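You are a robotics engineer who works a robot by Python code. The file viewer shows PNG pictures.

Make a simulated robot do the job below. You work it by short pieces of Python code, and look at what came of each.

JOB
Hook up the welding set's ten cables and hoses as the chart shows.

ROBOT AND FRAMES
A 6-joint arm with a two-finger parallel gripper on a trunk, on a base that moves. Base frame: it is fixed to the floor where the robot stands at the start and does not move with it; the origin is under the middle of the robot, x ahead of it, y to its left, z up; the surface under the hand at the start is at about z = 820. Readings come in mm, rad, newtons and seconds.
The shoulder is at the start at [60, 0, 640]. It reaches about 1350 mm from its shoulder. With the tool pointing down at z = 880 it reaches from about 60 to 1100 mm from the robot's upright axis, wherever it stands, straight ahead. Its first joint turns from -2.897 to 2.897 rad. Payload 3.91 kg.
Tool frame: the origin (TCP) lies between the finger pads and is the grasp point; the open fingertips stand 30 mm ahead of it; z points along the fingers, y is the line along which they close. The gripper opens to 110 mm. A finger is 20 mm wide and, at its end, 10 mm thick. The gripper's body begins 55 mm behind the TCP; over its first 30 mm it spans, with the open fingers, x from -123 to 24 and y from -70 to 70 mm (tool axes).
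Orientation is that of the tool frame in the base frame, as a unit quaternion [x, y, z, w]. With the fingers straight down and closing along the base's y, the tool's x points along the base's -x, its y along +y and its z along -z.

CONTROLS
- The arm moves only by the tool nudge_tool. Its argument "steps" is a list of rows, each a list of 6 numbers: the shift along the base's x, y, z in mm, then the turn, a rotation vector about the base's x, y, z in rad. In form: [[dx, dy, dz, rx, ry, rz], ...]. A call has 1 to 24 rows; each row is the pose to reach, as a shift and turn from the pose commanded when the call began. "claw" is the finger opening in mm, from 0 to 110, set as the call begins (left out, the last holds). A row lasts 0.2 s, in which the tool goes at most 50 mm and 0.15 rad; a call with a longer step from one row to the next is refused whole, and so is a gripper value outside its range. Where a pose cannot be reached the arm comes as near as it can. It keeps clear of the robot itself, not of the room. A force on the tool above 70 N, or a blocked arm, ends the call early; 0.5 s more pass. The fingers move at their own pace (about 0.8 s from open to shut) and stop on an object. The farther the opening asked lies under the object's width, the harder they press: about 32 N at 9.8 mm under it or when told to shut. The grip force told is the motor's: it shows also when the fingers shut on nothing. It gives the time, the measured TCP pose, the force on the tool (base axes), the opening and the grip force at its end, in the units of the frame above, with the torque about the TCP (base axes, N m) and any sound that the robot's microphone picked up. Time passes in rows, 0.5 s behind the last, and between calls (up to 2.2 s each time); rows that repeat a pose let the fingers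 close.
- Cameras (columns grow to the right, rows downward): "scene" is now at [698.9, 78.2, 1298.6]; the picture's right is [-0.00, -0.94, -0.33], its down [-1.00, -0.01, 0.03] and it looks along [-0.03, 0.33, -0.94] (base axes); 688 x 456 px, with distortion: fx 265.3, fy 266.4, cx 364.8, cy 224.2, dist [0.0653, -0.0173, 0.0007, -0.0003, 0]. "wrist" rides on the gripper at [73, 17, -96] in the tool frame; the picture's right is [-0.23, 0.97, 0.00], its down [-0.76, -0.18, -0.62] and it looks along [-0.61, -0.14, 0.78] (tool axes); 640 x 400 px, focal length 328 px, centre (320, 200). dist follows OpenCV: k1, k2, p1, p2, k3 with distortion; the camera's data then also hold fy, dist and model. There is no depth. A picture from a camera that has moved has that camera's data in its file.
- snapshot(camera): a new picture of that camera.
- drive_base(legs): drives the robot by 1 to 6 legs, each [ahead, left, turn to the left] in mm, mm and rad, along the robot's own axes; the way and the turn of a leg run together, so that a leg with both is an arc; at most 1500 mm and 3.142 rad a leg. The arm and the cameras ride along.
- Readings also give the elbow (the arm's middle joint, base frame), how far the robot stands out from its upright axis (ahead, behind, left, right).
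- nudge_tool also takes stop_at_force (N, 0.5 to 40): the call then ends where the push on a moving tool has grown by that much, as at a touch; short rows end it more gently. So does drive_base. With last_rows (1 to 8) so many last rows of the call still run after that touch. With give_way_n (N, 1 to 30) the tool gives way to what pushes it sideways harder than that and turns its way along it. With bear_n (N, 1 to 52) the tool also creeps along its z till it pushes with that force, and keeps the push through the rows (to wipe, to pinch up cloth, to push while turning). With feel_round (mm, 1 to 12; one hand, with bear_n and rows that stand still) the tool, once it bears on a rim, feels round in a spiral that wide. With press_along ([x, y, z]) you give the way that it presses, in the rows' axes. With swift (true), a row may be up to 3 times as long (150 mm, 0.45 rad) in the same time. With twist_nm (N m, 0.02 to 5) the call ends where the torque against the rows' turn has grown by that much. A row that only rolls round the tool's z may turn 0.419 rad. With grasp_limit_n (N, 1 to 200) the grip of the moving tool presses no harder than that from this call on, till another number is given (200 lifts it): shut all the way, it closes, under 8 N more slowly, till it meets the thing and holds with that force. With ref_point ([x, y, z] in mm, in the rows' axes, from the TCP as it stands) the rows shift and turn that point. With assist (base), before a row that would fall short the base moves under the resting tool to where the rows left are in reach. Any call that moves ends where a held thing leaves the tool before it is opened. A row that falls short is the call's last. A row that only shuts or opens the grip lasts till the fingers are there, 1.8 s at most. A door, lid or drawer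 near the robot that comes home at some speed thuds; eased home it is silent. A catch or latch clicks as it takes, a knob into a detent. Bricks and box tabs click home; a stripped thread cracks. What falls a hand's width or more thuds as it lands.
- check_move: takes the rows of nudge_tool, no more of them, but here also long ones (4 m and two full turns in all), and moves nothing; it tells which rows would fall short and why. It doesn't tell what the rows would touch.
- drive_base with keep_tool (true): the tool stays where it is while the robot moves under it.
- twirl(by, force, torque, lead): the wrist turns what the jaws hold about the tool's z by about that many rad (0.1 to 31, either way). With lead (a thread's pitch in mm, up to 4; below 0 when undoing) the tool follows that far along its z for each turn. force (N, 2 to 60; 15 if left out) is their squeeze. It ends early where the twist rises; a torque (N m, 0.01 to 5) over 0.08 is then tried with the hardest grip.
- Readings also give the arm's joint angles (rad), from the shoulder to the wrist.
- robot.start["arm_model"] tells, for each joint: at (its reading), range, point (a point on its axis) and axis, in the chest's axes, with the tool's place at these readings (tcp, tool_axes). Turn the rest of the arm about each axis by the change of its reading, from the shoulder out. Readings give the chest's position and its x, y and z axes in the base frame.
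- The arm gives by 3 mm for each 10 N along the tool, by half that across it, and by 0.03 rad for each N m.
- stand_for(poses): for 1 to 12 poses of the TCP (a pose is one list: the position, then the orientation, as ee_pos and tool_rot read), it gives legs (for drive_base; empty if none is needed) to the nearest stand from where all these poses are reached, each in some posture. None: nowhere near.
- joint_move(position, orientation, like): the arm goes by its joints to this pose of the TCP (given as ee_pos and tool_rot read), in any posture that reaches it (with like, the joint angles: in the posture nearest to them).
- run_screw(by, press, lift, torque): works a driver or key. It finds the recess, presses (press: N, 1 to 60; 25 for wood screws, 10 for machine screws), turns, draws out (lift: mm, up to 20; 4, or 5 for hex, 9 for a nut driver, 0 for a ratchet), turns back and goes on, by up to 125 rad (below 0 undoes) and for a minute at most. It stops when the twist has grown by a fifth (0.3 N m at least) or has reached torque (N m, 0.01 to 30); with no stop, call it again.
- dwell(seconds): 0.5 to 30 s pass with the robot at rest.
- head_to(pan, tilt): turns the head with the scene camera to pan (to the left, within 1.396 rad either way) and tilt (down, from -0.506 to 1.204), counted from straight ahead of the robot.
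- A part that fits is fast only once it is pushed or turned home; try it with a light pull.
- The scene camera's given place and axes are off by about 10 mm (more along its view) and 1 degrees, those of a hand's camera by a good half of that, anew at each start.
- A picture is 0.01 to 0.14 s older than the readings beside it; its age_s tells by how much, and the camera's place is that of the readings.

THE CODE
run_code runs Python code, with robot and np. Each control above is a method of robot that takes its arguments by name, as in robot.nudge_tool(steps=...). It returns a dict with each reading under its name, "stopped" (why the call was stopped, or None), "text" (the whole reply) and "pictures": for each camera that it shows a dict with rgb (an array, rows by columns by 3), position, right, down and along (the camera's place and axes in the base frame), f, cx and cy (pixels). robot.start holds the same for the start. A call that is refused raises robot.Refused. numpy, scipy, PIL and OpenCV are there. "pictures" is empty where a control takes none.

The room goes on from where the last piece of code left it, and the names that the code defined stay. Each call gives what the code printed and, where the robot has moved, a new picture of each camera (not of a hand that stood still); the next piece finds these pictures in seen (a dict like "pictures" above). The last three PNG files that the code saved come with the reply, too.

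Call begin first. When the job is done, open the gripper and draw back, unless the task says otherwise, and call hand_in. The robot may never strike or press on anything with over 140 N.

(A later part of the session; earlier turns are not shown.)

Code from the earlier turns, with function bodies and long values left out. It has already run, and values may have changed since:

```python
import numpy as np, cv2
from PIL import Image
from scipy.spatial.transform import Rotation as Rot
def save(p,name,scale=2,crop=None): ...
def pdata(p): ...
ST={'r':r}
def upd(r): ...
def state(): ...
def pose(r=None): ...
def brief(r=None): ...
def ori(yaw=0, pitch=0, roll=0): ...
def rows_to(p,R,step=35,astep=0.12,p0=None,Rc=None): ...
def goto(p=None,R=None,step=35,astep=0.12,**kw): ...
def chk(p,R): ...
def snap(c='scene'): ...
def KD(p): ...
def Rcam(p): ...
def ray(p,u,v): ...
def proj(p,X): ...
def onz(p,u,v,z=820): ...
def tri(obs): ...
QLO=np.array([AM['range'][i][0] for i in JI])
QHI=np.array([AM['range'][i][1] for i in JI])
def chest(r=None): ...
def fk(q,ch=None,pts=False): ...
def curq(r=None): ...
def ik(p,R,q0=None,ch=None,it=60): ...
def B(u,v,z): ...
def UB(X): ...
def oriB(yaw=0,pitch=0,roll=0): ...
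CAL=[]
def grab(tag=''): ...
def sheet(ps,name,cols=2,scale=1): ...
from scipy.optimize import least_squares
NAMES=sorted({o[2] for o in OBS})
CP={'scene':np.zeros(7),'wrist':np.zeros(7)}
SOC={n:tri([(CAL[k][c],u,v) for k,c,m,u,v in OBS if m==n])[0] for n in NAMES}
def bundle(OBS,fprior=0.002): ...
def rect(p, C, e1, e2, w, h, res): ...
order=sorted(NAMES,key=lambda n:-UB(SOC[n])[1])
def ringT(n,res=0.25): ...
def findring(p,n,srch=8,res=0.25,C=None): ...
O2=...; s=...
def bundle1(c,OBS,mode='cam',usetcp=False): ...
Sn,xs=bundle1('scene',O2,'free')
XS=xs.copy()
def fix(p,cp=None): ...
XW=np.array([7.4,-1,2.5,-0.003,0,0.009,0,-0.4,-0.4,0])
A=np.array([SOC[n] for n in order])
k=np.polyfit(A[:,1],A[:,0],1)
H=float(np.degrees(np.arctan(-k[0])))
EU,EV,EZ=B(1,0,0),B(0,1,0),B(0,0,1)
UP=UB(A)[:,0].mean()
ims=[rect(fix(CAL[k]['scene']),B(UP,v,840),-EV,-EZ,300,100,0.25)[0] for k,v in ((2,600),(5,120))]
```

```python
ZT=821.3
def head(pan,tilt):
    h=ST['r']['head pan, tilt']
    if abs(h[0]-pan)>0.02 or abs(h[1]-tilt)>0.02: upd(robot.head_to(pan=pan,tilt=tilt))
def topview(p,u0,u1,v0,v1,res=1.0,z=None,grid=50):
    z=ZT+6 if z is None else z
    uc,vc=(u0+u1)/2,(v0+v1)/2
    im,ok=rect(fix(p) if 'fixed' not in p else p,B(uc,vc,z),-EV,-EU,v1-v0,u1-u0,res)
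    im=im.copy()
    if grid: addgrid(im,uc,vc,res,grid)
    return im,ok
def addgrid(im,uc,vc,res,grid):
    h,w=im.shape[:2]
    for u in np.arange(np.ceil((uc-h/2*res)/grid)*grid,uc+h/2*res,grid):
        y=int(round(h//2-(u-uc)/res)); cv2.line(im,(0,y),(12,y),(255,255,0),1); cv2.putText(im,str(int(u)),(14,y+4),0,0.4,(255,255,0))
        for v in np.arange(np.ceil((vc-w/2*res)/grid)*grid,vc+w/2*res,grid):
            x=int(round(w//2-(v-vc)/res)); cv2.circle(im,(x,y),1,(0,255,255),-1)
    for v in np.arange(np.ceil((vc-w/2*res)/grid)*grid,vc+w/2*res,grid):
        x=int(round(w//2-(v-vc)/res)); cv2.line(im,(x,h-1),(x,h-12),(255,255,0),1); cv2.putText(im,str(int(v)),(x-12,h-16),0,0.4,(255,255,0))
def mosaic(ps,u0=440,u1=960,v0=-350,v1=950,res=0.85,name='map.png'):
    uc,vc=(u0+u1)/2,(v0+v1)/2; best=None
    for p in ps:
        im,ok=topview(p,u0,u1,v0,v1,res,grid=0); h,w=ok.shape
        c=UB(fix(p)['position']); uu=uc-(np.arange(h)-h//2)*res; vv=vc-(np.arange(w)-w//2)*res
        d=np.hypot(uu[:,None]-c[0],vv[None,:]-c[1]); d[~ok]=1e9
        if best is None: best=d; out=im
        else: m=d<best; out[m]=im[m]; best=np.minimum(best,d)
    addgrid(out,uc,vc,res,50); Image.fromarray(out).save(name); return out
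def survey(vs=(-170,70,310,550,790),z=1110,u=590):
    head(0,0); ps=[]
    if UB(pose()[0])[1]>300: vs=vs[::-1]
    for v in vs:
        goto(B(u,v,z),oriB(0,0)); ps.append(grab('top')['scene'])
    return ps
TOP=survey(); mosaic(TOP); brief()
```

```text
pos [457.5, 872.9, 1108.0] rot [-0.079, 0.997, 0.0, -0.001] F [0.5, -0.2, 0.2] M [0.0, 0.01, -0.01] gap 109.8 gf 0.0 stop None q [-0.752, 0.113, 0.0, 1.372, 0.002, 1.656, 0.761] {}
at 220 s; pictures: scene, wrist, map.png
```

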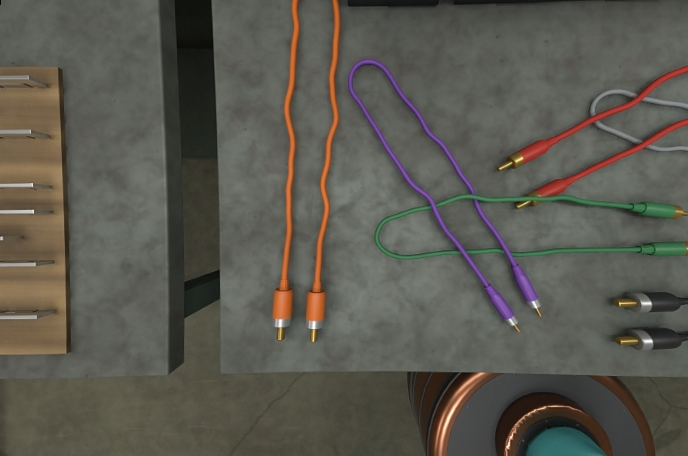

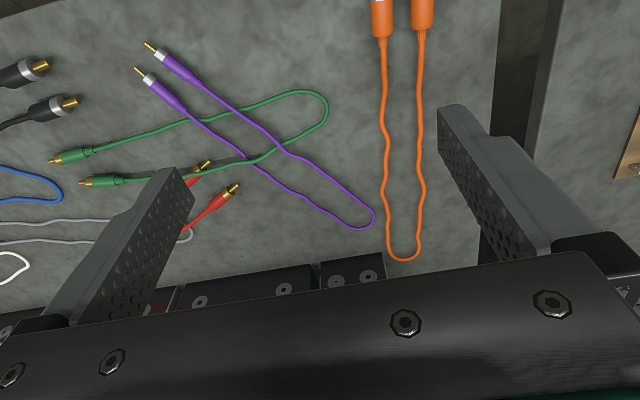

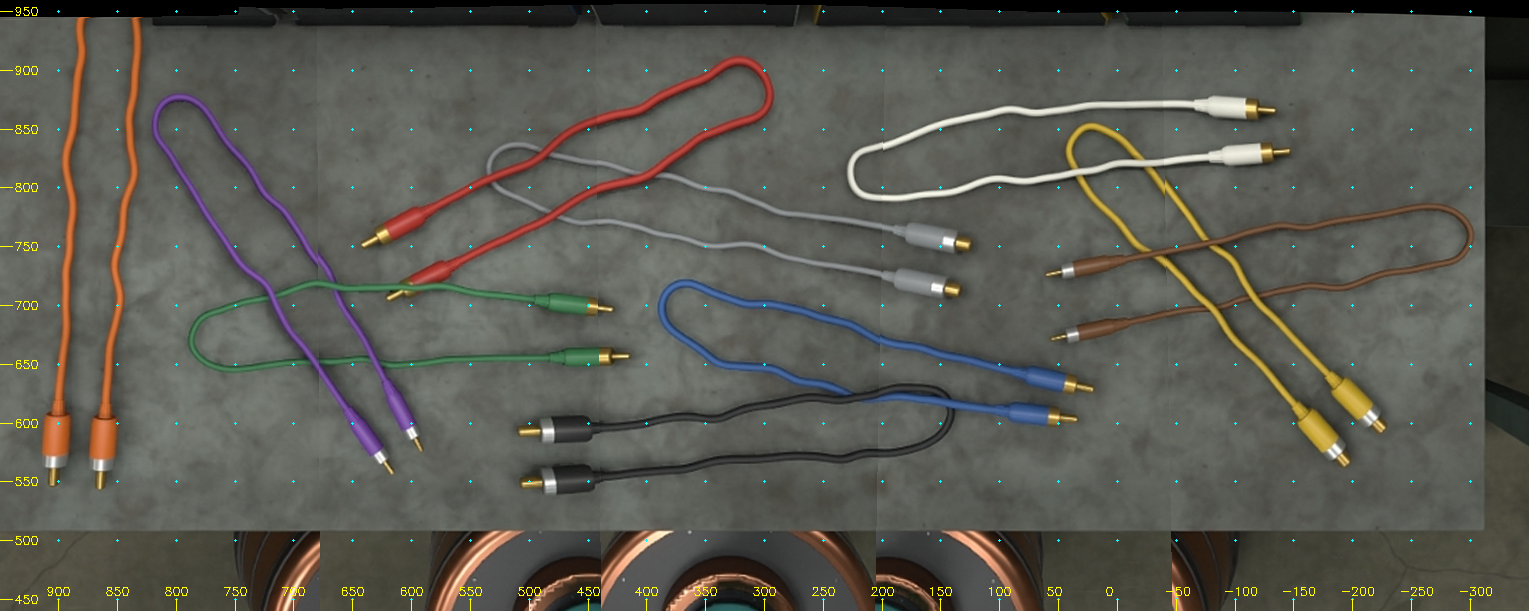

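```python
goto(B(560,500,1150),oriB(0,0),claw=26); head(0,0.5)
hd=np.degrees(ST['r']['robot x, y, heading'][2])
def ext():
    r=ST['r']; x,y,h=r['robot x, y, heading']; return round(r['stands out'][0]-((r['ee_pos'][0]-x)*np.cos(h)+(r['ee_pos'][1]-y)*np.sin(h)))
for sg in (90,-90):
    goto(B(560,500,1150),ori(hd,0,0))
    for pit in (0,10,20,30):
        goto(B(560,500,1150),ori(hd,pit,sg)); print('roll',sg,'tool y fwd' if pose()[1].apply([0,1,0])[0]>0 else 'tool -y fwd',pit,ext())
for pit in (44,47,50):
    goto(B(560,500,1150),ori(hd,pit,0)); print(pit,ext())
brief()
```

```text
roll 90 tool y fwd 0 55
roll 90 tool y fwd 10 45
roll 90 tool y fwd 20 32
roll 90 tool y fwd 30 33
roll -90 tool -y fwd 0 55
roll -90 tool -y fwd 10 45
roll -90 tool -y fwd 20 32
roll -90 tool -y fwd 30 33
44 33
47 30
50 28
pos [474.8, 583.0, 1149.7] rot [-0.075, 0.903, 0.034, 0.422] F [0.1, -0.1, -0.2] M [0.01, -0.01, 0.0] gap 26.0 gf 0.1 stop None q [-0.504, -0.436, 0.0, 1.936, -0.499, 0.899, 0.67] {}
at 244 s; pictures: scene, wrist
```

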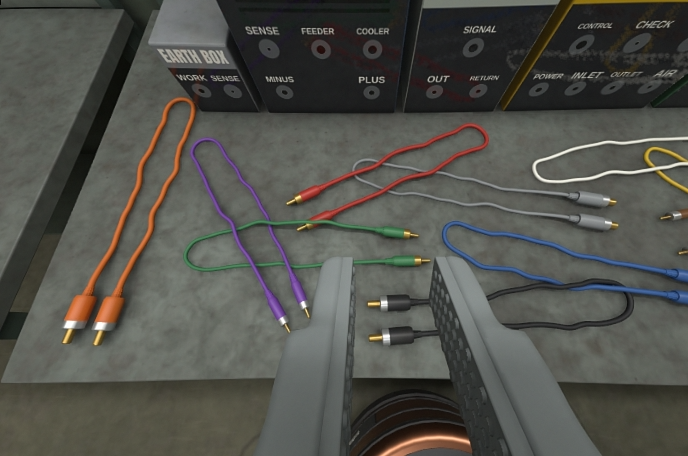

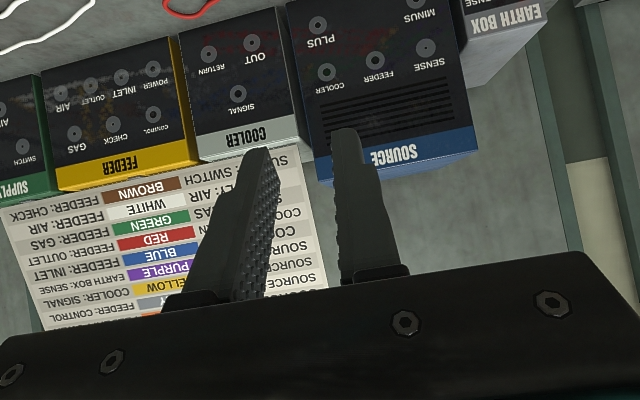

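```python
TH=47.0
# tool pose from the (noise-free) scene camera pose at head (0,0.5)
HS=[cc['scene'] for cc in CAL if abs(cc['scene']['head'][1]-0.5)<0.02]
def recal():
    global TC_t,TC_R
    TC_t=np.mean([Rot.from_quat(p['quat']).inv().apply(p['position']-p['tcp']) for p in HS],0)
    TC_R=Rot.concatenate([Rot.from_quat(p['quat']).inv()*Rot.from_matrix(Rcam(p)) for p in HS]).mean()
recal(); print(TC_t,TC_R.as_rotvec())
def toolpose(p):
    R=Rot.from_matrix(Rcam(p))*TC_R.inv(); return np.array(p['position'])-R.apply(TC_t),R
def snapS():
    p=dict(snap('scene')); p['cam']='scene'; return p
def snapW():
    p=dict(snap('wrist')); p['cam']='wrist'; return p
def dirB(h): return B(np.cos(np.radians(h)),np.sin(np.radians(h)),0)
def grip_pose(tip,h,s=45,clear=1.5,th=None):
    th=TH if th is None else th
    d=dirB(h); a=np.radians(th)
    G=B(tip[0],tip[1],0)-s*d
    p=G-d*(30*np.sin(a)-10*np.cos(a)); p[2]=ZT+clear+30*np.cos(a)+10*np.sin(a)
    return p,oriB(h,th)
def feas(p,R,q0=None):
    q,e=ik(p,R,q0); return bool(e<1e-3 and (q>QLO).all() and (q<QHI).all()),q
def stereo(pans=(0.45,-0.45),tilt=0.5):
    ps=[]
    for pa in pans:
        upd(robot.head_to(pan=pa,tilt=tilt)); ps.append(snapS())
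    upd(robot.head_to(pan=0,tilt=0.5)); ps.append(snapS()); return ps
p,R=grip_pose((593,508),90); print(feas(p,R))
goto(p+[0,0,150],R,claw=32); goto(p+[0,0,50],R)
ps=stereo(); sheet(ps[:2],'a.png',2,1); brief(); print(toolpose(ps[-1])[0],p+[0,0,50])
```

```text
[-56.125  -0.048 -25.858] [-0.391  0.392 -1.535]
(True, array([ 0.086, -0.088,  2.206,  0.873,  1.258, -2.031]))
pos [515.5, 533.6, 899.9] rot [0.698, -0.595, -0.305, -0.255] F [0.0, 0.4, 1.0] M [0.0, -0.01, 0.04] gap 31.9 gf 0.0 stop None q [0.093, -0.133, 0.0, 2.143, 0.845, 1.335, -1.95] {}
[516.169 534.307 900.654] [515.191 535.559 900.573]
at 253 s; pictures: scene, wrist, a.png
```

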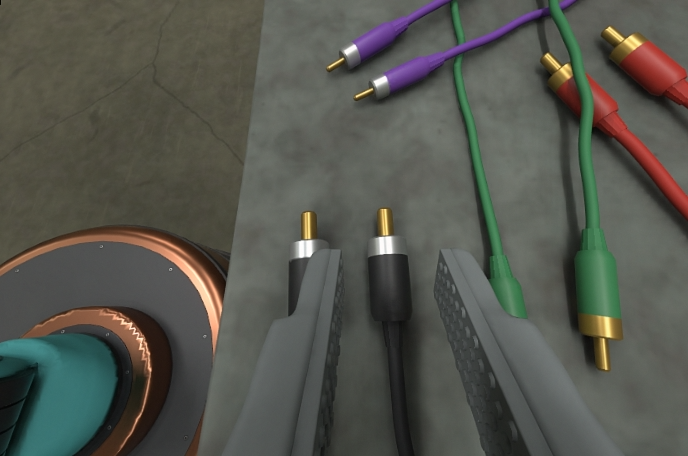

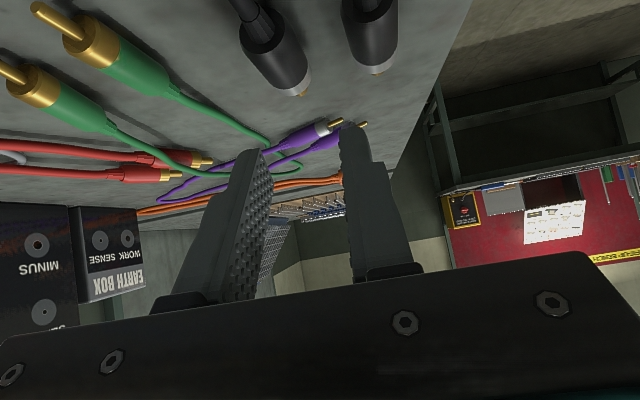

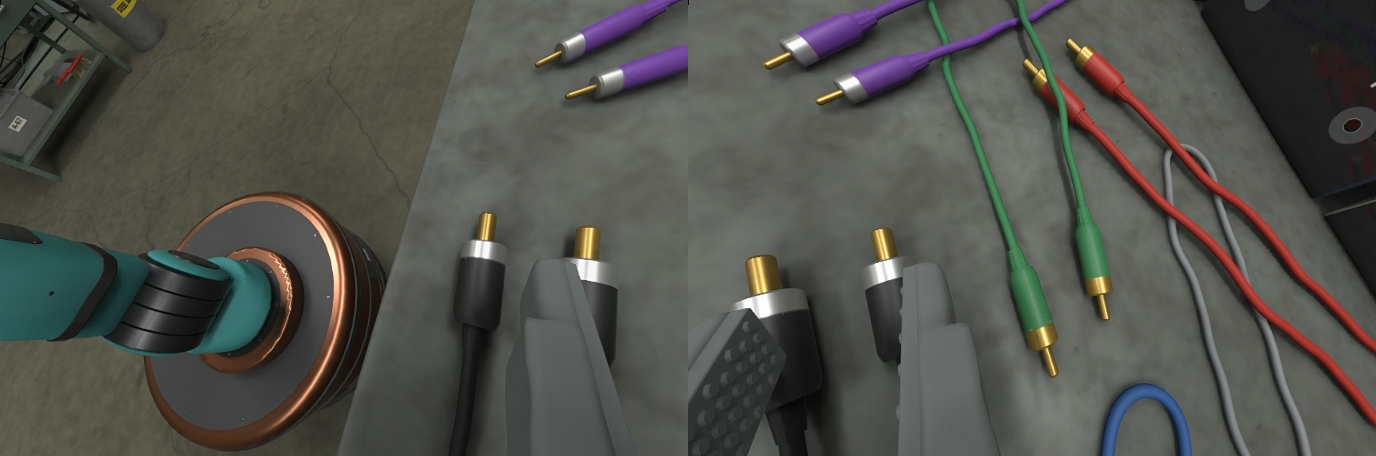

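```python
T,e=tri([(fix(ps[0]),588,227),(fix(ps[1]),881-688,228),(fix(ps[2]),385,208.5)]); print(UB(T),e)
def plugview(p,tip,d,res=0.1,L=(-8,80),W=40,grid=True):
    p=fix(p); C=tip-d*(L[0]+L[1])/2
    w=np.cross(d,p['position']-C); w/=np.linalg.norm(w)
    im,ok=rect(p,C,w,-d,W,L[1]-L[0],res); im=im.copy(); h,ww=im.shape[:2]
    if grid:
        for s in range(0,int(L[1]),5):
            y=int(round(h//2+(s-(L[0]+L[1])/2)/res)); cv2.line(im,(0,y),(14 if s%10==0 else 7,y),(255,255,0),1)
            if s%10==0: cv2.putText(im,str(s),(16,y+4),0,0.4,(255,255,0))
        for t in range(-15,16,5):
            x=int(round(ww//2+t/res)); cv2.line(im,(x,0),(x,20 if t==0 else 10),(255,255,0),1)
    return im
sheet([plugview(p,T,dirB(90)) for p in ps],'a.png',3,1)
```

```text
[594.277 510.755 828.971] [0.5758366463954501, 0.6263172118608337, 0.6563753098351477]
at 253 s; pictures: a.png
```

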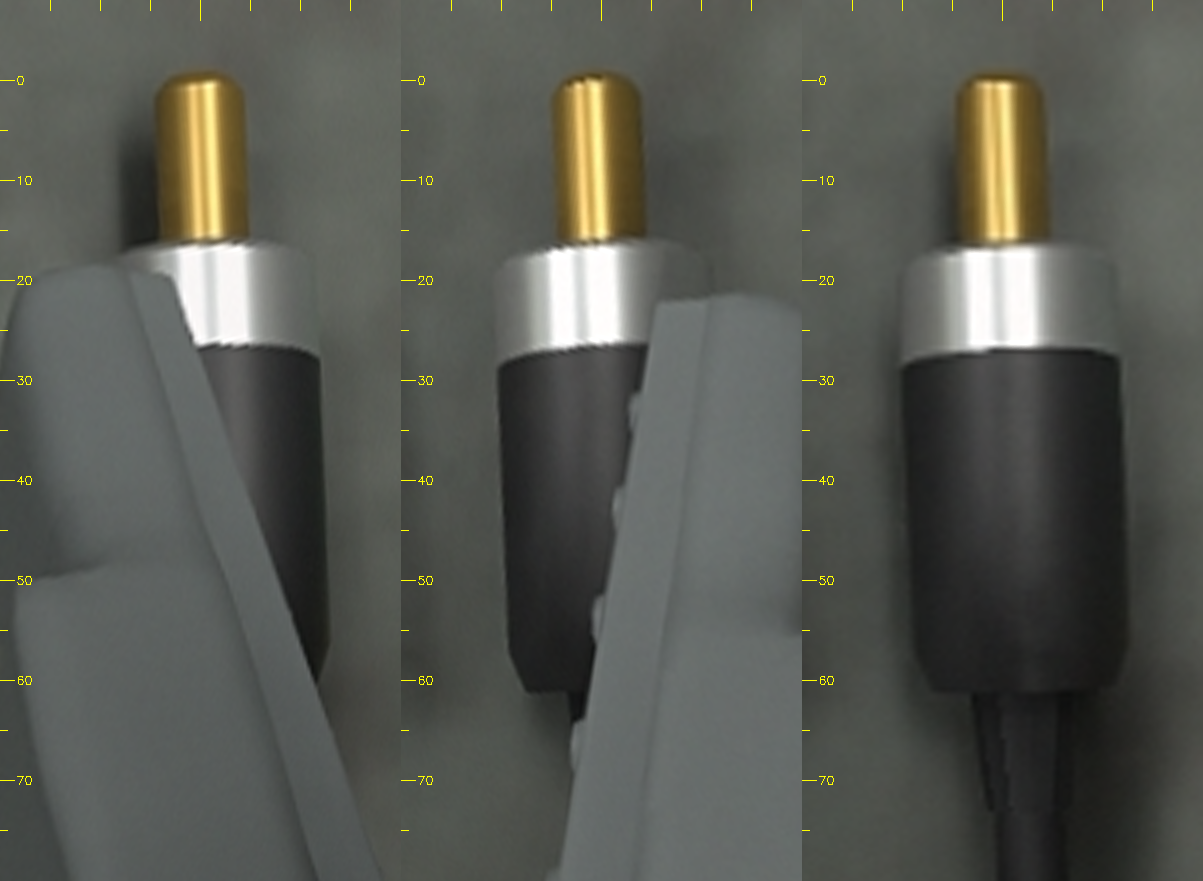

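```python
from scipy.ndimage import gaussian_filter1d
def gold(im):
    f=im.astype(np.float32); return (f[...,0]-f[...,2])/(f.sum(2)+60)
def pin_edges(p,tip,d,rp,s0,s1,srch,res=0.1):
    p=fix(p); L=(-8,s1+2); C=tip-d*(L[0]+L[1])/2
    w=np.cross(d,p['position']-C); w/=np.linalg.norm(w)
    im,ok=rect(p,C,w,-d,2*(rp+srch+2.5),L[1]-L[0],res); g=gold(im); h,W=g.shape
    ss=(np.arange(h)-h//2)*res+(L[0]+L[1])/2; xx=(np.arange(W)-W//2)*res
    pts=[]; wd=[]
    n=int(round(2*rp/res))
    for s in np.arange(s0,s1+0.01,0.5):
        row=g[np.abs(ss-s)<0.3].mean(0)
        dr=gaussian_filter1d(row,2.0,order=1)
        sc=dr[:-n]-dr[n:]; c=xx[:-n]+rp; sc[np.abs(c)>srch]=-1; i=int(np.argmax(sc))
        def pk(j,sg):
            a=max(j-5,1); b=min(j+6,W-1); k=a+int(np.argmax(sg*dr[a:b])); den=dr[k-1]-2*dr[k]+dr[k+1]
            return xx[k]+(np.clip(0.5*(dr[k-1]-dr[k+1])/den,-1,1) if den else 0)*res, sg*dr[k]
        (l,a),(r_,b)=pk(i,1),pk(i+n,-1)
        if min(a,b)>0.004: pts.append((s,(l+r_)/2)); wd.append(r_-l)
    pts=np.array(pts)
    if len(pts)<5: return None
    wd=np.array(wd); keep=np.abs(wd-np.median(wd))<0.5
    k=np.polyfit(pts[keep,0],pts[keep,1],1)
    for _ in range(3):
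        e=pts[:,1]-np.polyval(k,pts[:,0]); kk=keep&(np.abs(e)<max(0.08,2.5*np.median(np.abs(e[keep]))))
        if kk.sum()>=4: k=np.polyfit(pts[kk,0],pts[kk,1],1)
    col=g[:,np.abs(xx-np.polyval(k,0))<max(0.5,rp*0.25)].mean(1); dc=gaussian_filter1d(col,2.0,order=1); dc[np.abs(ss)>7]=0
    sf=ss[int(np.argmax(dc))]
    P=lambda s:tip-d*s+w*np.polyval(k,s)
    return dict(o=p['position'],A=P(s0),B=P(s1),F=P(sf),wd=float(np.median(wd)),n=int(kk.sum()))
def fit_pin(ps,tip,d,rp,Lp,verbose=True,fixd=False,srch0=4):
    tip=np.array(tip,float); d=np.array(d,float)
    for it,sr in enumerate((srch0,1.5,1.0,0.8)):
        E=[]
        for p in ps:
            o=fix(p)['position']; v=tip-o; ta=(v@d)/np.linalg.norm(v-(v@d)*d)
            s1=Lp-1.5-max(0,11*(ta-Lp/np.linalg.norm(v)))
            e=pin_edges(p,tip,d,rp,2.5 if it else 4,max(s1,6.5) if it else max(s1-2,6.5),sr)
            if e: E.append(e)
        if len(E)<2: print('pin fit failed',len(E)); return None
        e1=np.cross(d,[0,0,1.]); e1/=np.linalg.norm(e1); e2=np.cross(e1,d)
        def res(x):
            t=tip+x[0]*e1+x[1]*e2+x[2]*d; dd=d+x[3]*e1+x[4]*e2; dd/=np.linalg.norm(dd); out=[]
            for e in E:
                for Q in (e['A'],e['B']):
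                    n=np.cross(Q-e['o'],dd); n/=np.linalg.norm(n); out.append(n@(t-e['o']))
                v=e['F']-e['o']; vp=v-(v@dd)*dd; Dd=np.linalg.norm((t-e['o'])-((t-e['o'])@dd)*dd); ta=(v@dd)/np.linalg.norm(vp)
                out.append(0.3*((e['o']-t)@dd+ta*Dd-abs(ta)*max(rp-1.0,rp*0.6)))
            out+= [x[3]*(100 if fixd or it==0 else 0.1),x[4]*(100 if fixd or it==0 else 0.1)]
            return np.array(out)
        s=least_squares(res,np.zeros(5)); x=s.x
        tip=tip+x[0]*e1+x[1]*e2+x[2]*d; d=d+x[3]*e1+x[4]*e2; d/=np.linalg.norm(d)
    if verbose: print('pin tip',UB(tip).round(2),'head %.1f elev %.1f'%he(d),'res',np.abs(s.fun[:-2]).max().round(2),'w',[round(e['wd'],2) for e in E],'n',[e['n'] for e in E])
    return tip,d
def he(d):
    b=UB(d); return np.degrees(np.arctan2(b[1],b[0])),np.degrees(np.arcsin(b[2]))
tip,d=fit_pin(ps,T,dirB(90),4.4,18)
sheet([plugview(p,tip,d,0.15) for p in ps],'a.png',3,1)
```

```text
pin tip [593.88 509.75 829.92] head 92.2 elev 0.1 res 0.16 w [8.7, 8.63, 8.69] n [20, 22, 21]
at 253 s; pictures: a.png
```

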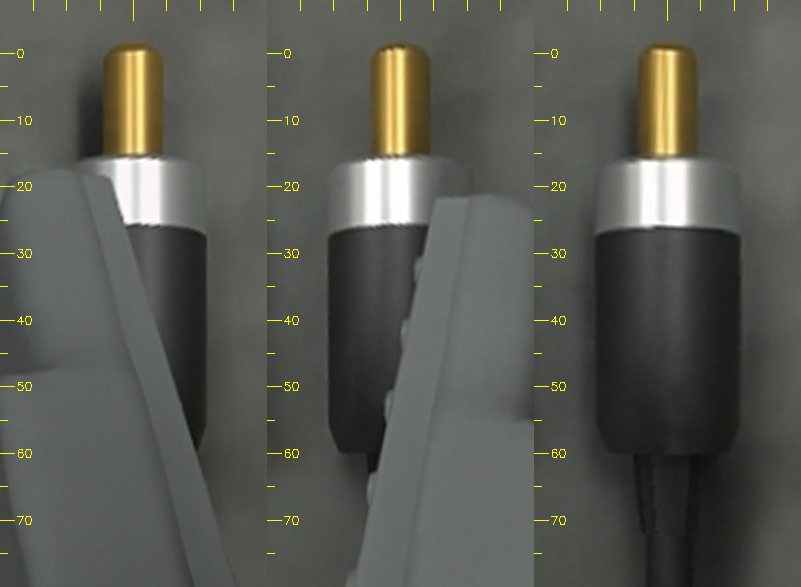

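```python
ZT=818.7
def tp(r=None):
    r=r or ST['r']
    p=dict(r['pictures']['scene']) if r.get('pictures') and 'scene' in r['pictures'] else snapS()
    p['cam']='scene'; return toolpose(p)
def nudge(rows,**kw):
    r=upd(robot.nudge_tool(steps=[[float(x) for x in a] for a in rows],**kw))
    if r['stopped']: print('STOPPED:',r['stopped'])
    return r
def move(d,rv=(0,0,0),step=20,astep=0.1,hold=1,**kw):
    d=np.array(d,float); rv=np.array(rv,float)
    n=max(1,int(np.ceil(max(np.linalg.norm(d)/step,np.linalg.norm(rv)/astep)))); n=min(n,24-hold)
    rows=[np.r_[d*i/n,rv*i/n] for i in range(1,n+1)]
    return nudge(rows+[rows[-1]]*hold,**kw)
def fine(p,R,tol=0.25,atol=0.004,n=5,verbose=False,gain=1.0):
    for i in range(n+1):
        x,Rx=toolpose(snapS()); e=np.array(p)-x; rv=(R*Rx.inv()).as_rotvec()
        if verbose: print(' err',UB(e).round(2),UB(rv).round(4))
        if (np.linalg.norm(e)<tol and np.linalg.norm(rv)<atol) or i==n: break
        r=move(e*gain,rv*gain,hold=2)
        if r['stopped']: break
    return e,rv
tb=UB(tip); h=he(d)[0]
p,R=grip_pose(tb,h,s=46,clear=1.0)
fine(p+[0,0,25],R,verbose=True)
r=move([0,0,-29],step=2,stop_at_force=3); brief(); print(r['text']); print('true z',tp()[0][2],'expected touch',p[2]-1)
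```

```text
err [  2.48   2.19 -28.18] [ 0.002 -0.006  0.037]
 err [ 0.26 -0.03  1.23] [0.001 0.004 0.004]
 err [-1.04  1.09 -0.68] [ 0.002 -0.006 -0.004]
 err [0.43 0.18 0.32] [0.002 0.002 0.005]
 err [0.38 0.45 0.6 ] [-0.007  0.    -0.004]
 err [-0.72 -0.93 -0.67] [ 0.002 -0.     0.005]
STOPPED: stopped in row 16: the force on the tool changed by as much as was asked; the commanded pose now lies on the row's line, as far along as the tool got
pos [516.3, 537.3, 847.6] rot [0.708, -0.583, -0.307, -0.254] F [0.5, -0.2, 0.6] M [0.02, -0.02, 0.0] gap 32.1 gf 0.1 stop stopped in row 16: the force on the tool changed by as much as was asked; the commanded pose now lies on the row's line, as far along as the tool got q [0.086, -0.084, 0.0, 2.201, 0.862, 1.279, -2.054] {}
clock: 260.3
ee_pos: [516.3, 537.3, 847.6]
tool_rot: [0.708, -0.583, -0.307, -0.254]
wrist_force: [0.5, -0.2, 0.6]
moment: [0.02, -0.02, 0.0]
finger_gap: 32.1
gripper_force: 0.1
joint angles: [0.086, -0.084, 0.0, 2.201, 0.862, 1.279, -2.054]
elbow: [56.6, 348.4, 1235.7]
joints allow a turn about the tool's z of: [5.061, -0.873]
robot x, y, heading: [-3.5, 337.6, 0.164]
stands out: [613.0, 305.0, 305.0, 305.0]
chest position: [59.0, 348.9, 639.6]
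chest axes: [[0.9858, 0.1681, -0.0024], [-0.1681, 0.9858, 0.0], [0.0024, 0.0004, 1.0]]
head pan, tilt: [-0.002, 0.499]
stopped in row 16: the force on the tool changed by as much as was asked; the commanded pose now lies on the row's line, as far along as the tool got
true z 848.1280552169002 expected touch 846.4734878180667
at 260 s; pictures: scene, wrist
```

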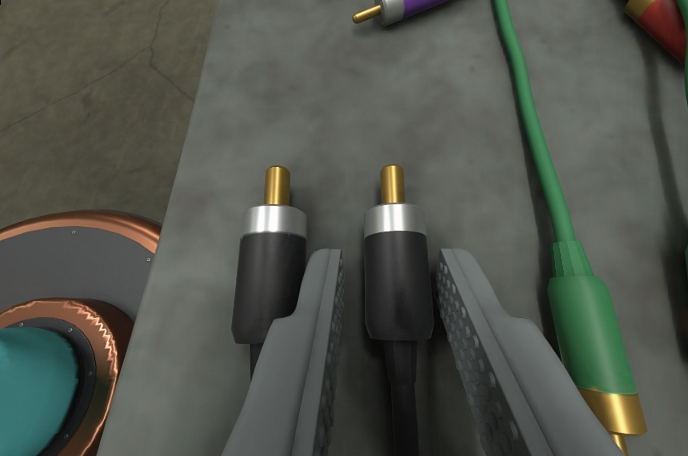

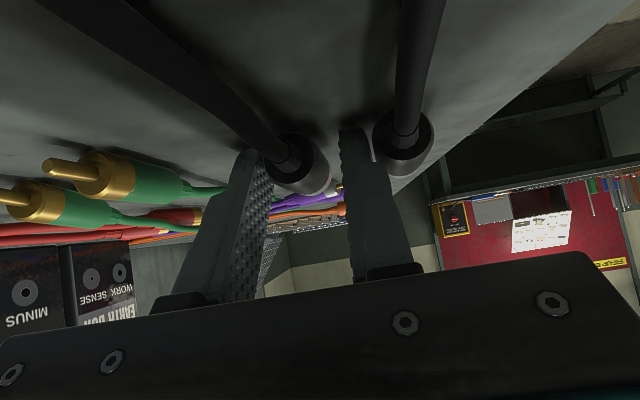

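```python
r=nudge([[0]*6]*6,claw=0); brief()
x0,Rg=tp(); p0=snapS()
INH=(Rg.inv().apply(tip-x0),Rg.inv().apply(d)); print('in hand expected',INH)
move([0,0,50],step=12); brief()
def measure(rp,Lp,pans=(0.45,-0.45),show=None,srch0=4):
    global INH
    ps=stereo(pans); x,R=toolpose(ps[-1])
    f=fit_pin(ps,x+R.apply(INH[0]),R.apply(INH[1]),rp,Lp,srch0=srch0)
    if f is None:
        sheet(ps,show or 'a.png',3,0.7); return None
    t,dd=f; INH=(R.inv().apply(t-x),R.inv().apply(dd)); print('in hand',INH[0].round(2),INH[1].round(3))
    if show: sheet([plugview(p,t,dd,0.15,L=(-8,50),W=36) for p in ps],show,3,1)
    ST['ps']=ps
    return t,dd
measure(4.35,18,show='a.png')
```

```text
pos [516.2, 537.2, 847.7] rot [0.708, -0.583, -0.309, -0.253] F [-0.2, -0.3, 0.3] M [-0.02, 0.0, 0.04] gap 20.7 gf 32.3 stop None q [0.086, -0.084, 0.0, 2.201, 0.86, 1.279, -2.053] {}
in hand expected (array([-28.001,  -0.28 ,  56.812]), array([-0.684,  0.005,  0.73 ]))
pos [518.5, 538.1, 896.7] rot [0.708, -0.583, -0.309, -0.253] F [0.1, -0.3, -0.7] M [-0.03, -0.01, 0.0] gap 20.7 gf 32.5 stop None q [0.084, -0.119, 0.0, 2.138, 0.841, 1.342, -1.974] {}
pin tip [592.15 510.49 879.09] head 92.5 elev 0.2 res 0.03 w [8.72, 8.72, 8.6] n [20, 20, 20]
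in hand [-27.94   2.28  56.8 ] [-0.685  0.009  0.729]
at 268 s; pictures: scene, wrist, a.png
```

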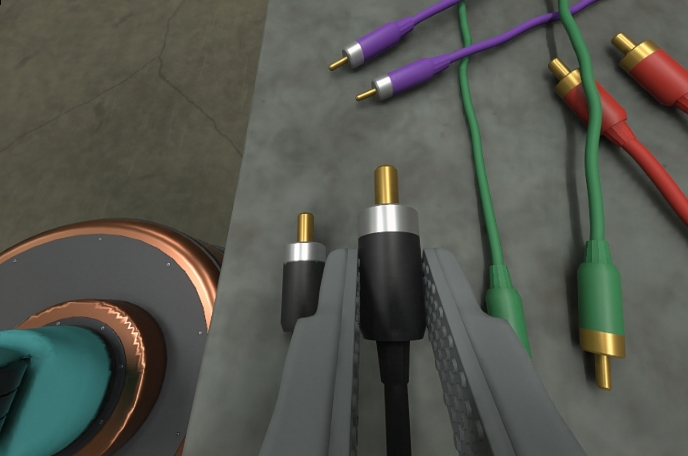

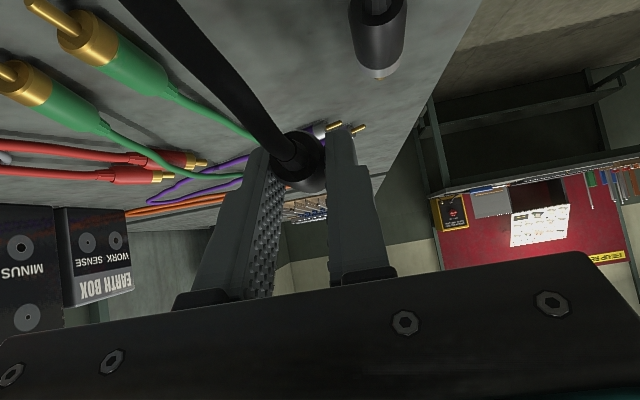

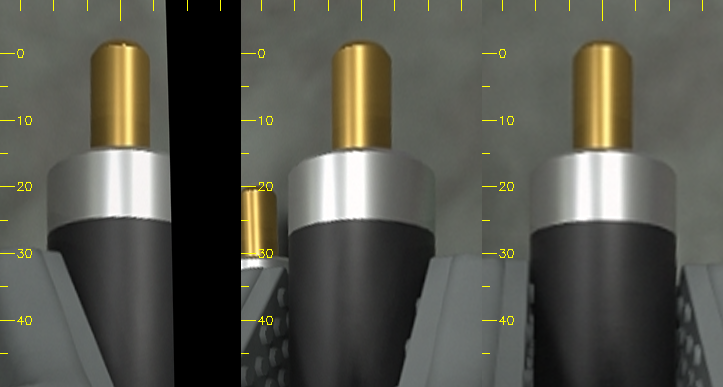

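```python
def align_rot(dtool,R,target=None):
    # smallest rotation of R so that the plug direction is target
    target=EU if target is None else target
    a=R.apply(dtool); ax=np.cross(a,target); s=np.linalg.norm(ax)
    return Rot.from_rotvec(ax/max(s,1e-9)*np.arctan2(s,a@target))*R
def sock_pose(n,back):
    R=align_rot(INH[1],oriB(0,TH)); return SOC[n]-EU*back-R.apply(INH[0]),R
def tiperr(n,p=None):
    x,R=toolpose(p or snapS()); t=x+R.apply(INH[0]); return UB(t-SOC[n]),he(R.apply(INH[1]))
def show_err(n,tag=''):
    e,a=tiperr(n); print(tag,'tip-sock',e.round(2),'ang %.1f %.1f'%a,'F',UB(ST['r']['wrist_force']).round(1),'M',UB(ST['r']['moment']).round(2)); return e
move([0,0,50],step=20)
p,R=sock_pose('MINUS',70); print(feas(p,R))
goto(p+[0,0,50],R,step=20,astep=0.08); brief()
p,R=sock_pose('MINUS',40); goto(p,R,step=15); show_err('MINUS')
for i in range(3):
    nudge([[0]*6]*2); show_err('MINUS','still')
for dd in ([0,0.3,0],[0,0.3,0],[0,0.3,0],[0,0.3,0],[0,-0.3,0],[0,-0.3,0],[0,-0.3,0],[0,0,0.3],[0,0,0.3],[0,0,0.3],[0,0,-0.3],[0,0,-0.3],[0,0,-0.3],[2,0,0],[2,0,0],[2,0,0],[2,0,0]):
    move(B(*dd),hold=2); show_err('MINUS',str(dd))
```

```text
(True, array([-0.511,  0.129,  1.889, -0.818,  0.53 ,  1.126]))
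pos [699.2, 772.4, 936.0] rot [-0.069, 0.916, 0.028, 0.395] F [-1.5, -1.5, -0.6] M [0.0, 0.01, 0.02] gap 20.8 gf 32.2 stop None q [-0.515, 0.098, 0.0, 1.829, -0.723, 0.6, 1.014] {}
 tip-sock [-40.77  -1.75  -2.36] ang -0.0 -0.2 F [-2.5  0.3 -0.5] M [-0.02  0.01  0.04]
still tip-sock [-40.22  -1.64  -2.14] ang -0.0 -0.2 F [-2.2 -0.  -1.5] M [-0.    0.05  0.  ]
still tip-sock [-40.32  -1.63  -1.94] ang -0.0 -0.2 F [-2.8 -0.2 -0.8] M [0.   0.03 0.05]
still tip-sock [-40.21  -1.63  -1.94] ang -0.0 -0.2 F [-1.5  0.7 -1.1] M [0.02 0.05 0.02]
[0, 0.3, 0] tip-sock [-39.89  -0.79  -2.74] ang -0.0 -0.2 F [-2.2 -0.3 -0.6] M [ 0.    0.03 -0.01]
[0, 0.3, 0] tip-sock [-39.89  -0.78  -2.74] ang -0.0 -0.2 F [-2.2 -0.6 -1.6] M [-0.04  0.06  0.04]
[0, 0.3, 0] tip-sock [-39.99  -0.25  -2.34] ang -0.0 -0.2 F [-2.7 -0.6 -0.7] M [0.   0.02 0.01]
[0, 0.3, 0] tip-sock [-39.62  -0.42  -1.04] ang -0.1 -0.2 F [-2.5  0.4 -0.5] M [-0.01  0.05  0.03]
[0, -0.3, 0] tip-sock [-40.48  -0.78  -1.64] ang -0.0 -0.2 F [-1.5 -0.9 -0.9] M [-0.02  0.02  0.03]
[0, -0.3, 0] tip-sock [-40.48  -0.79  -1.64] ang -0.1 -0.2 F [-1.   0.7 -0.8] M [-0.04  0.03 -0.01]
[0, -0.3, 0] tip-sock [-40.59  -0.77  -1.64] ang -0.1 -0.2 F [-2.1  0.  -1.2] M [-0.    0.05  0.04]
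[0, 0, 0.3] tip-sock [-40.59  -0.77  -1.64] ang -0.1 -0.2 F [-1.9  0.  -0.9] M [-0.01  0.06  0.03]
[0, 0, 0.3] tip-sock [-40.48  -0.79  -1.64] ang -0.1 -0.2 F [-2.6 -0.3 -1.8] M [-0.01  0.01  0.02]
[0, 0, 0.3] tip-sock [-40.59  -0.77  -1.64] ang -0.1 -0.2 F [-2.8  0.  -0.7] M [-0.01  0.04 -0.04]
[0, 0, -0.3] tip-sock [-40.11  -0.95  -1.34] ang -0.1 -0.2 F [-2.7 -0.3 -1.7] M [-0.03  0.02  0.01]
[0, 0, -0.3] tip-sock [-40.11  -0.95  -1.34] ang -0.1 -0.2 F [-2.6 -0.4 -1.9] M [-0.02  0.06  0.  ]
[0, 0, -0.3] tip-sock [-40.11  -0.95  -1.34] ang -0.1 -0.2 F [-2.7 -0.2 -1.6] M [-0.03  0.02 -0.02]
[2, 0, 0] tip-sock [-38.73  -1.07  -1.05] ang -0.0 -0.2 F [-2.2  0.  -1.6] M [0.01 0.03 0.04]
[2, 0, 0] tip-sock [-37.54  -1.25  -0.65] ang -0.0 -0.2 F [-2.8 -0.5 -1.4] M [-0.06  0.06 -0.02]
[2, 0, 0] tip-sock [-34.71  -1.38  -1.04] ang -0.0 -0.2 F [-3.1 -1.1 -1.3] M [-0.02  0.11  0.  ]
[2, 0, 0] tip-sock [-33.1   -1.53  -1.33] ang -0.0 -0.2 F [-3.1 -0.1 -0.5] M [-0.02  0.06  0.02]
at 288 s; pictures: scene, wrist
```

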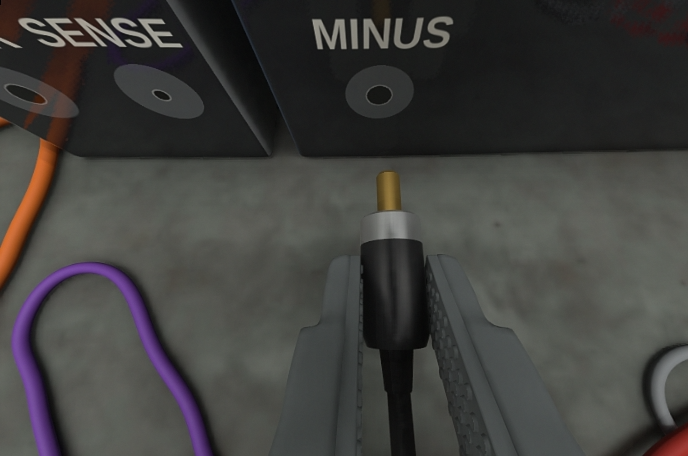

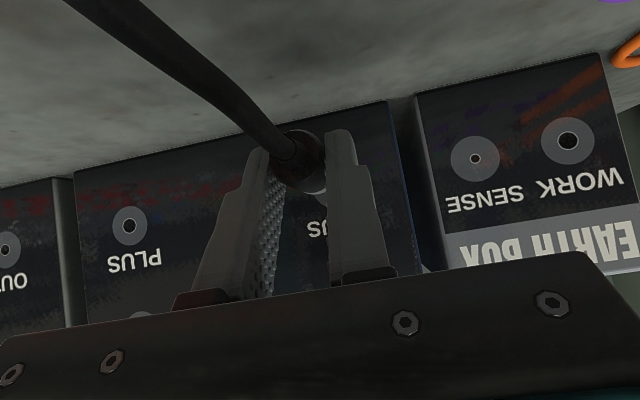

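```python
print(ST['r']['text'])
p=snapS(); r=ST['r']; Rt=Rot.from_quat(r['tool_rot'])
print(Rt.inv().apply(p['position']-np.array(r['ee_pos'])),(Rt.inv()*Rot.from_matrix(Rcam(p))).as_rotvec(),TC_t,TC_R.as_rotvec())
X,sc=findring(fix(p),'MINUS',5); print(UB(X-SOC['MINUS']),sc)
move(-EU*40)
r=upd(robot.head_to(pan=-1.0,tilt=0.6)); print(r['head pan, tilt']); p1=snapS()
r=upd(robot.head_to(pan=0,tilt=0.5)); print(r['head pan, tilt'])
save(p1,'a.png',1.5)
```

```text
clock: 288.3
ee_pos: [735.8, 774.9, 886.3]
tool_rot: [-0.068, 0.916, 0.028, 0.395]
wrist_force: [-3.0, -0.6, -0.5]
mean force: [-2.7, -0.61, -1.18]
moment: [-0.03, 0.06, 0.02]
finger_gap: 20.7
gripper_force: 32.1
joint angles: [-0.483, 0.171, 0.0, 1.831, -0.782, 0.524, 1.068]
elbow: [174.8, 439.6, 1215.0]
joints allow a turn about the tool's z of: [1.92, -4.014]
robot x, y, heading: [-3.5, 337.6, 0.164]
stands out: [830.0, 305.0, 382.0, 305.0]
chest position: [60.1, 349.7, 639.1]
chest axes: [[0.9858, 0.1681, -0.0034], [-0.1681, 0.9858, -0.0013], [0.0031, 0.0019, 1.0]]
head pan, tilt: [-0.002, 0.499]
[-55.607  -0.413 -25.588] [-0.391  0.393 -1.537] [-56.125  -0.048 -25.858] [-0.391  0.392 -1.535]
[-0.     0.081 -0.02 ] 0.9321484565734863
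[-1.0, 0.6]
[0.0, 0.501]
at 294 s; pictures: scene, wrist, a.png
```

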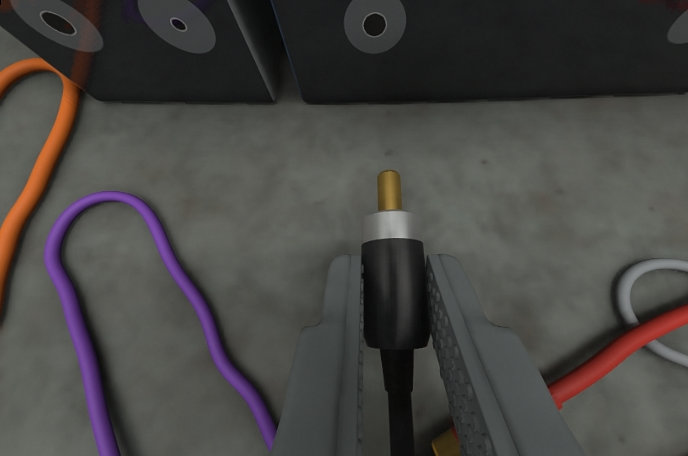

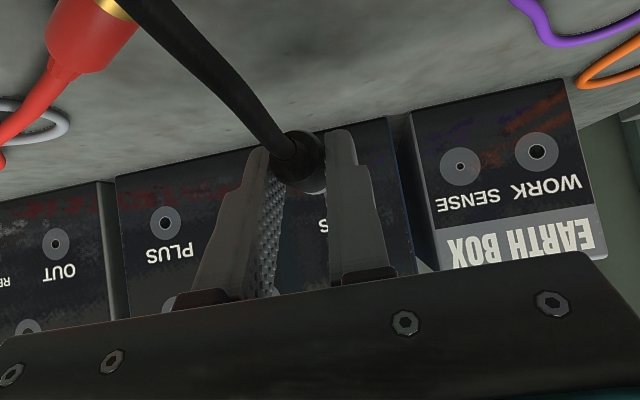

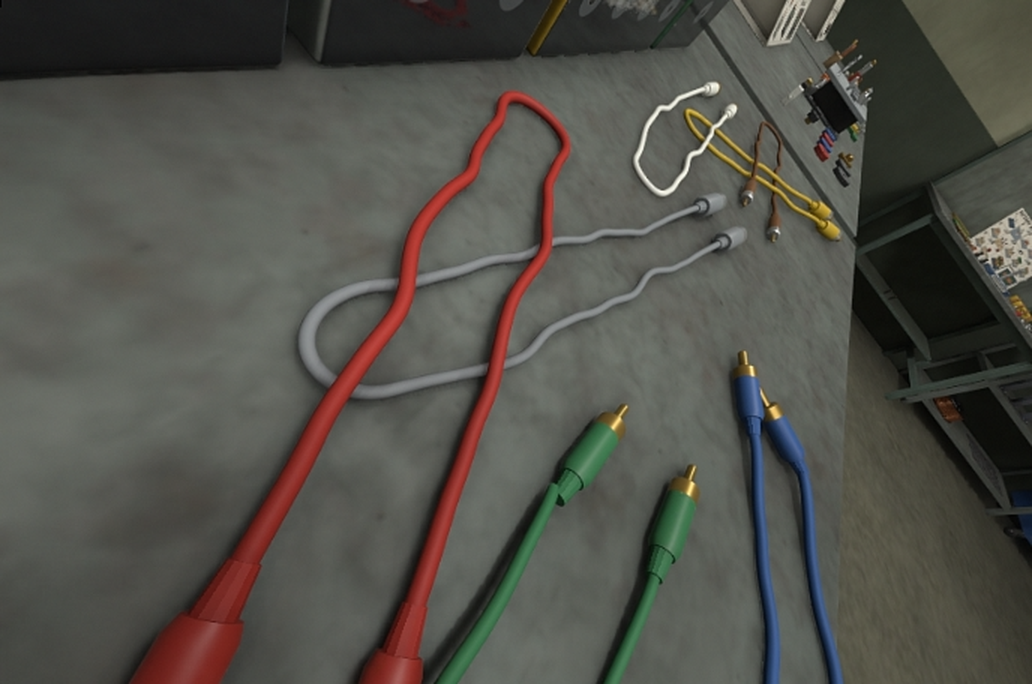

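```python
x,R=pose()
goto(B(740,620,1010),oriB(0,25),step=15,astep=0.06); brief()
head(-0.6,0.55); p1=snapS(); head(0,0.5); p2=snapS()
im,_=topview(p1,440,960,50,800,0.6); Image.fromarray(im).save('a.png')
```

```text
pos [634.4, 728.0, 1008.5] rot [-0.076, 0.973, 0.018, 0.218] F [-1.2, -0.4, -1.8] M [0.03, -0.1, -0.01] gap 20.7 gf 31.8 stop None q [-0.473, 0.021, 0.0, 1.698, -0.232, 1.035, 0.565] {}
at 299 s; pictures: scene, wrist, a.png
```

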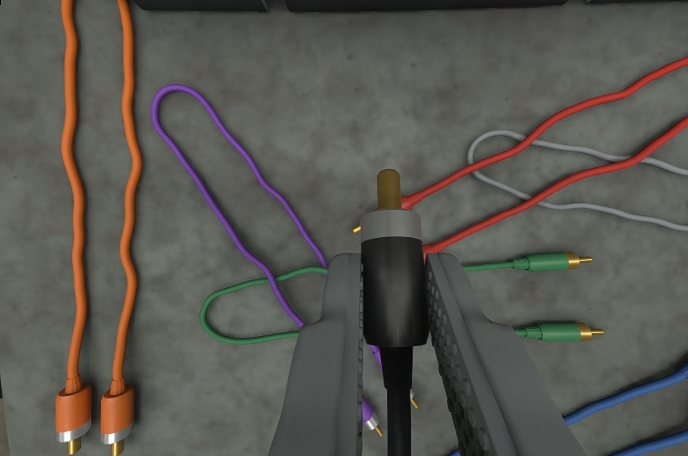

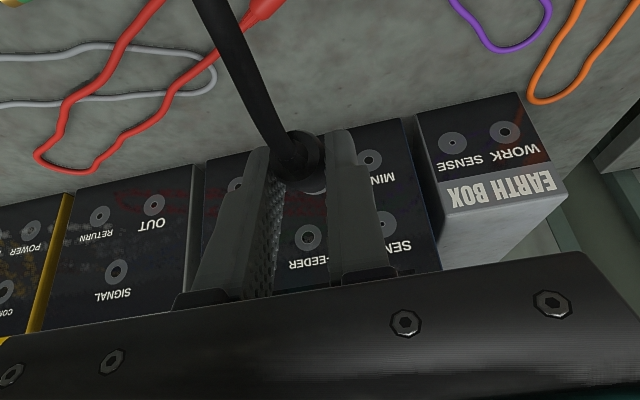

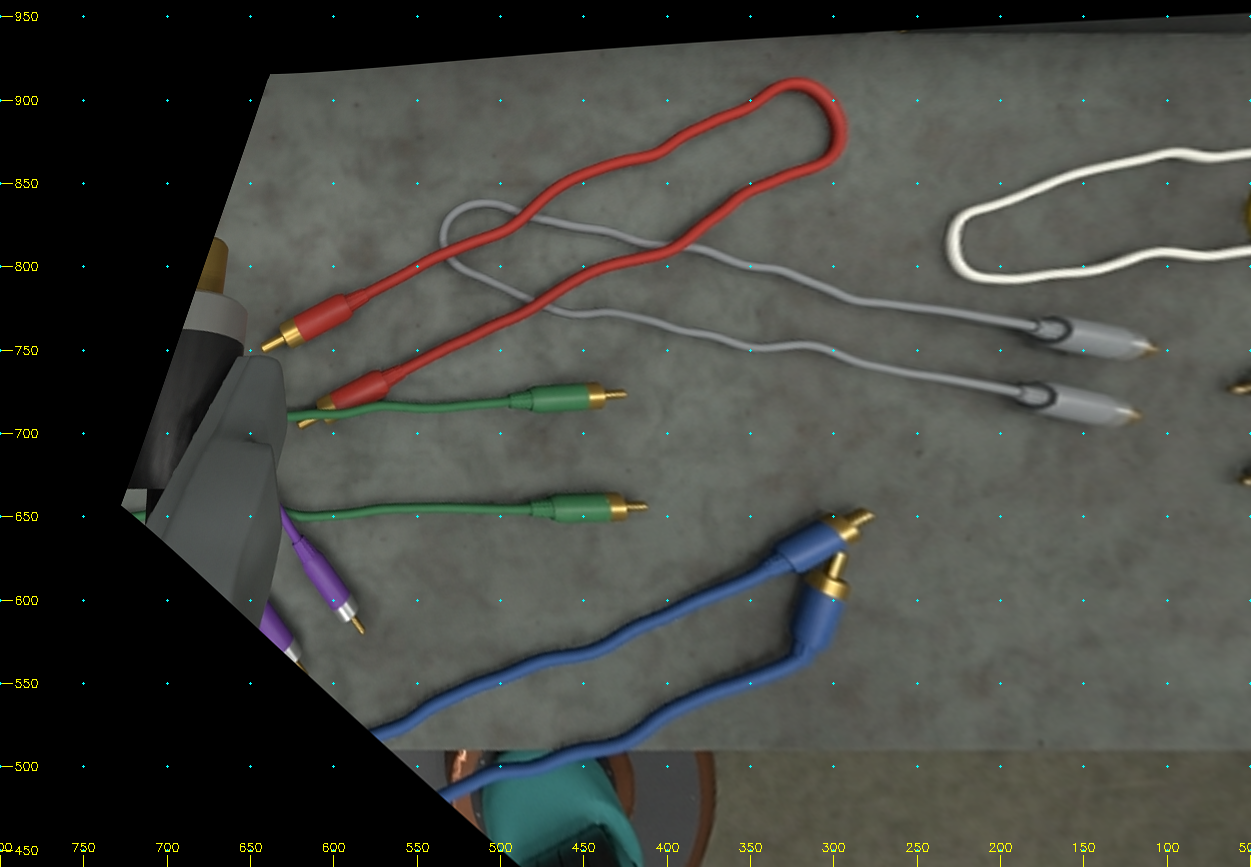

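```python
P=[]
for pa,ti in ((-0.9,1.2),(-1.39,1.2),(0.9,1.2),(1.39,1.2)):
    r=upd(robot.head_to(pan=pa,tilt=ti)); print(r['head pan, tilt'],r['wrist_force']); P.append(snapS())
head(0,0.5)
sheet(P,'a.png',2,1)
```

```text
[-0.03, 0.522] [-1.3, 0.3, -2.2]
[-0.059, 0.536] [0.0, 0.5, -1.9]
[-0.059, 0.536] [-0.4, -0.1, -2.0]
[-0.059, 0.536] [-0.7, -0.2, -1.9]
at 304 s; pictures: scene, wrist, a.png
```

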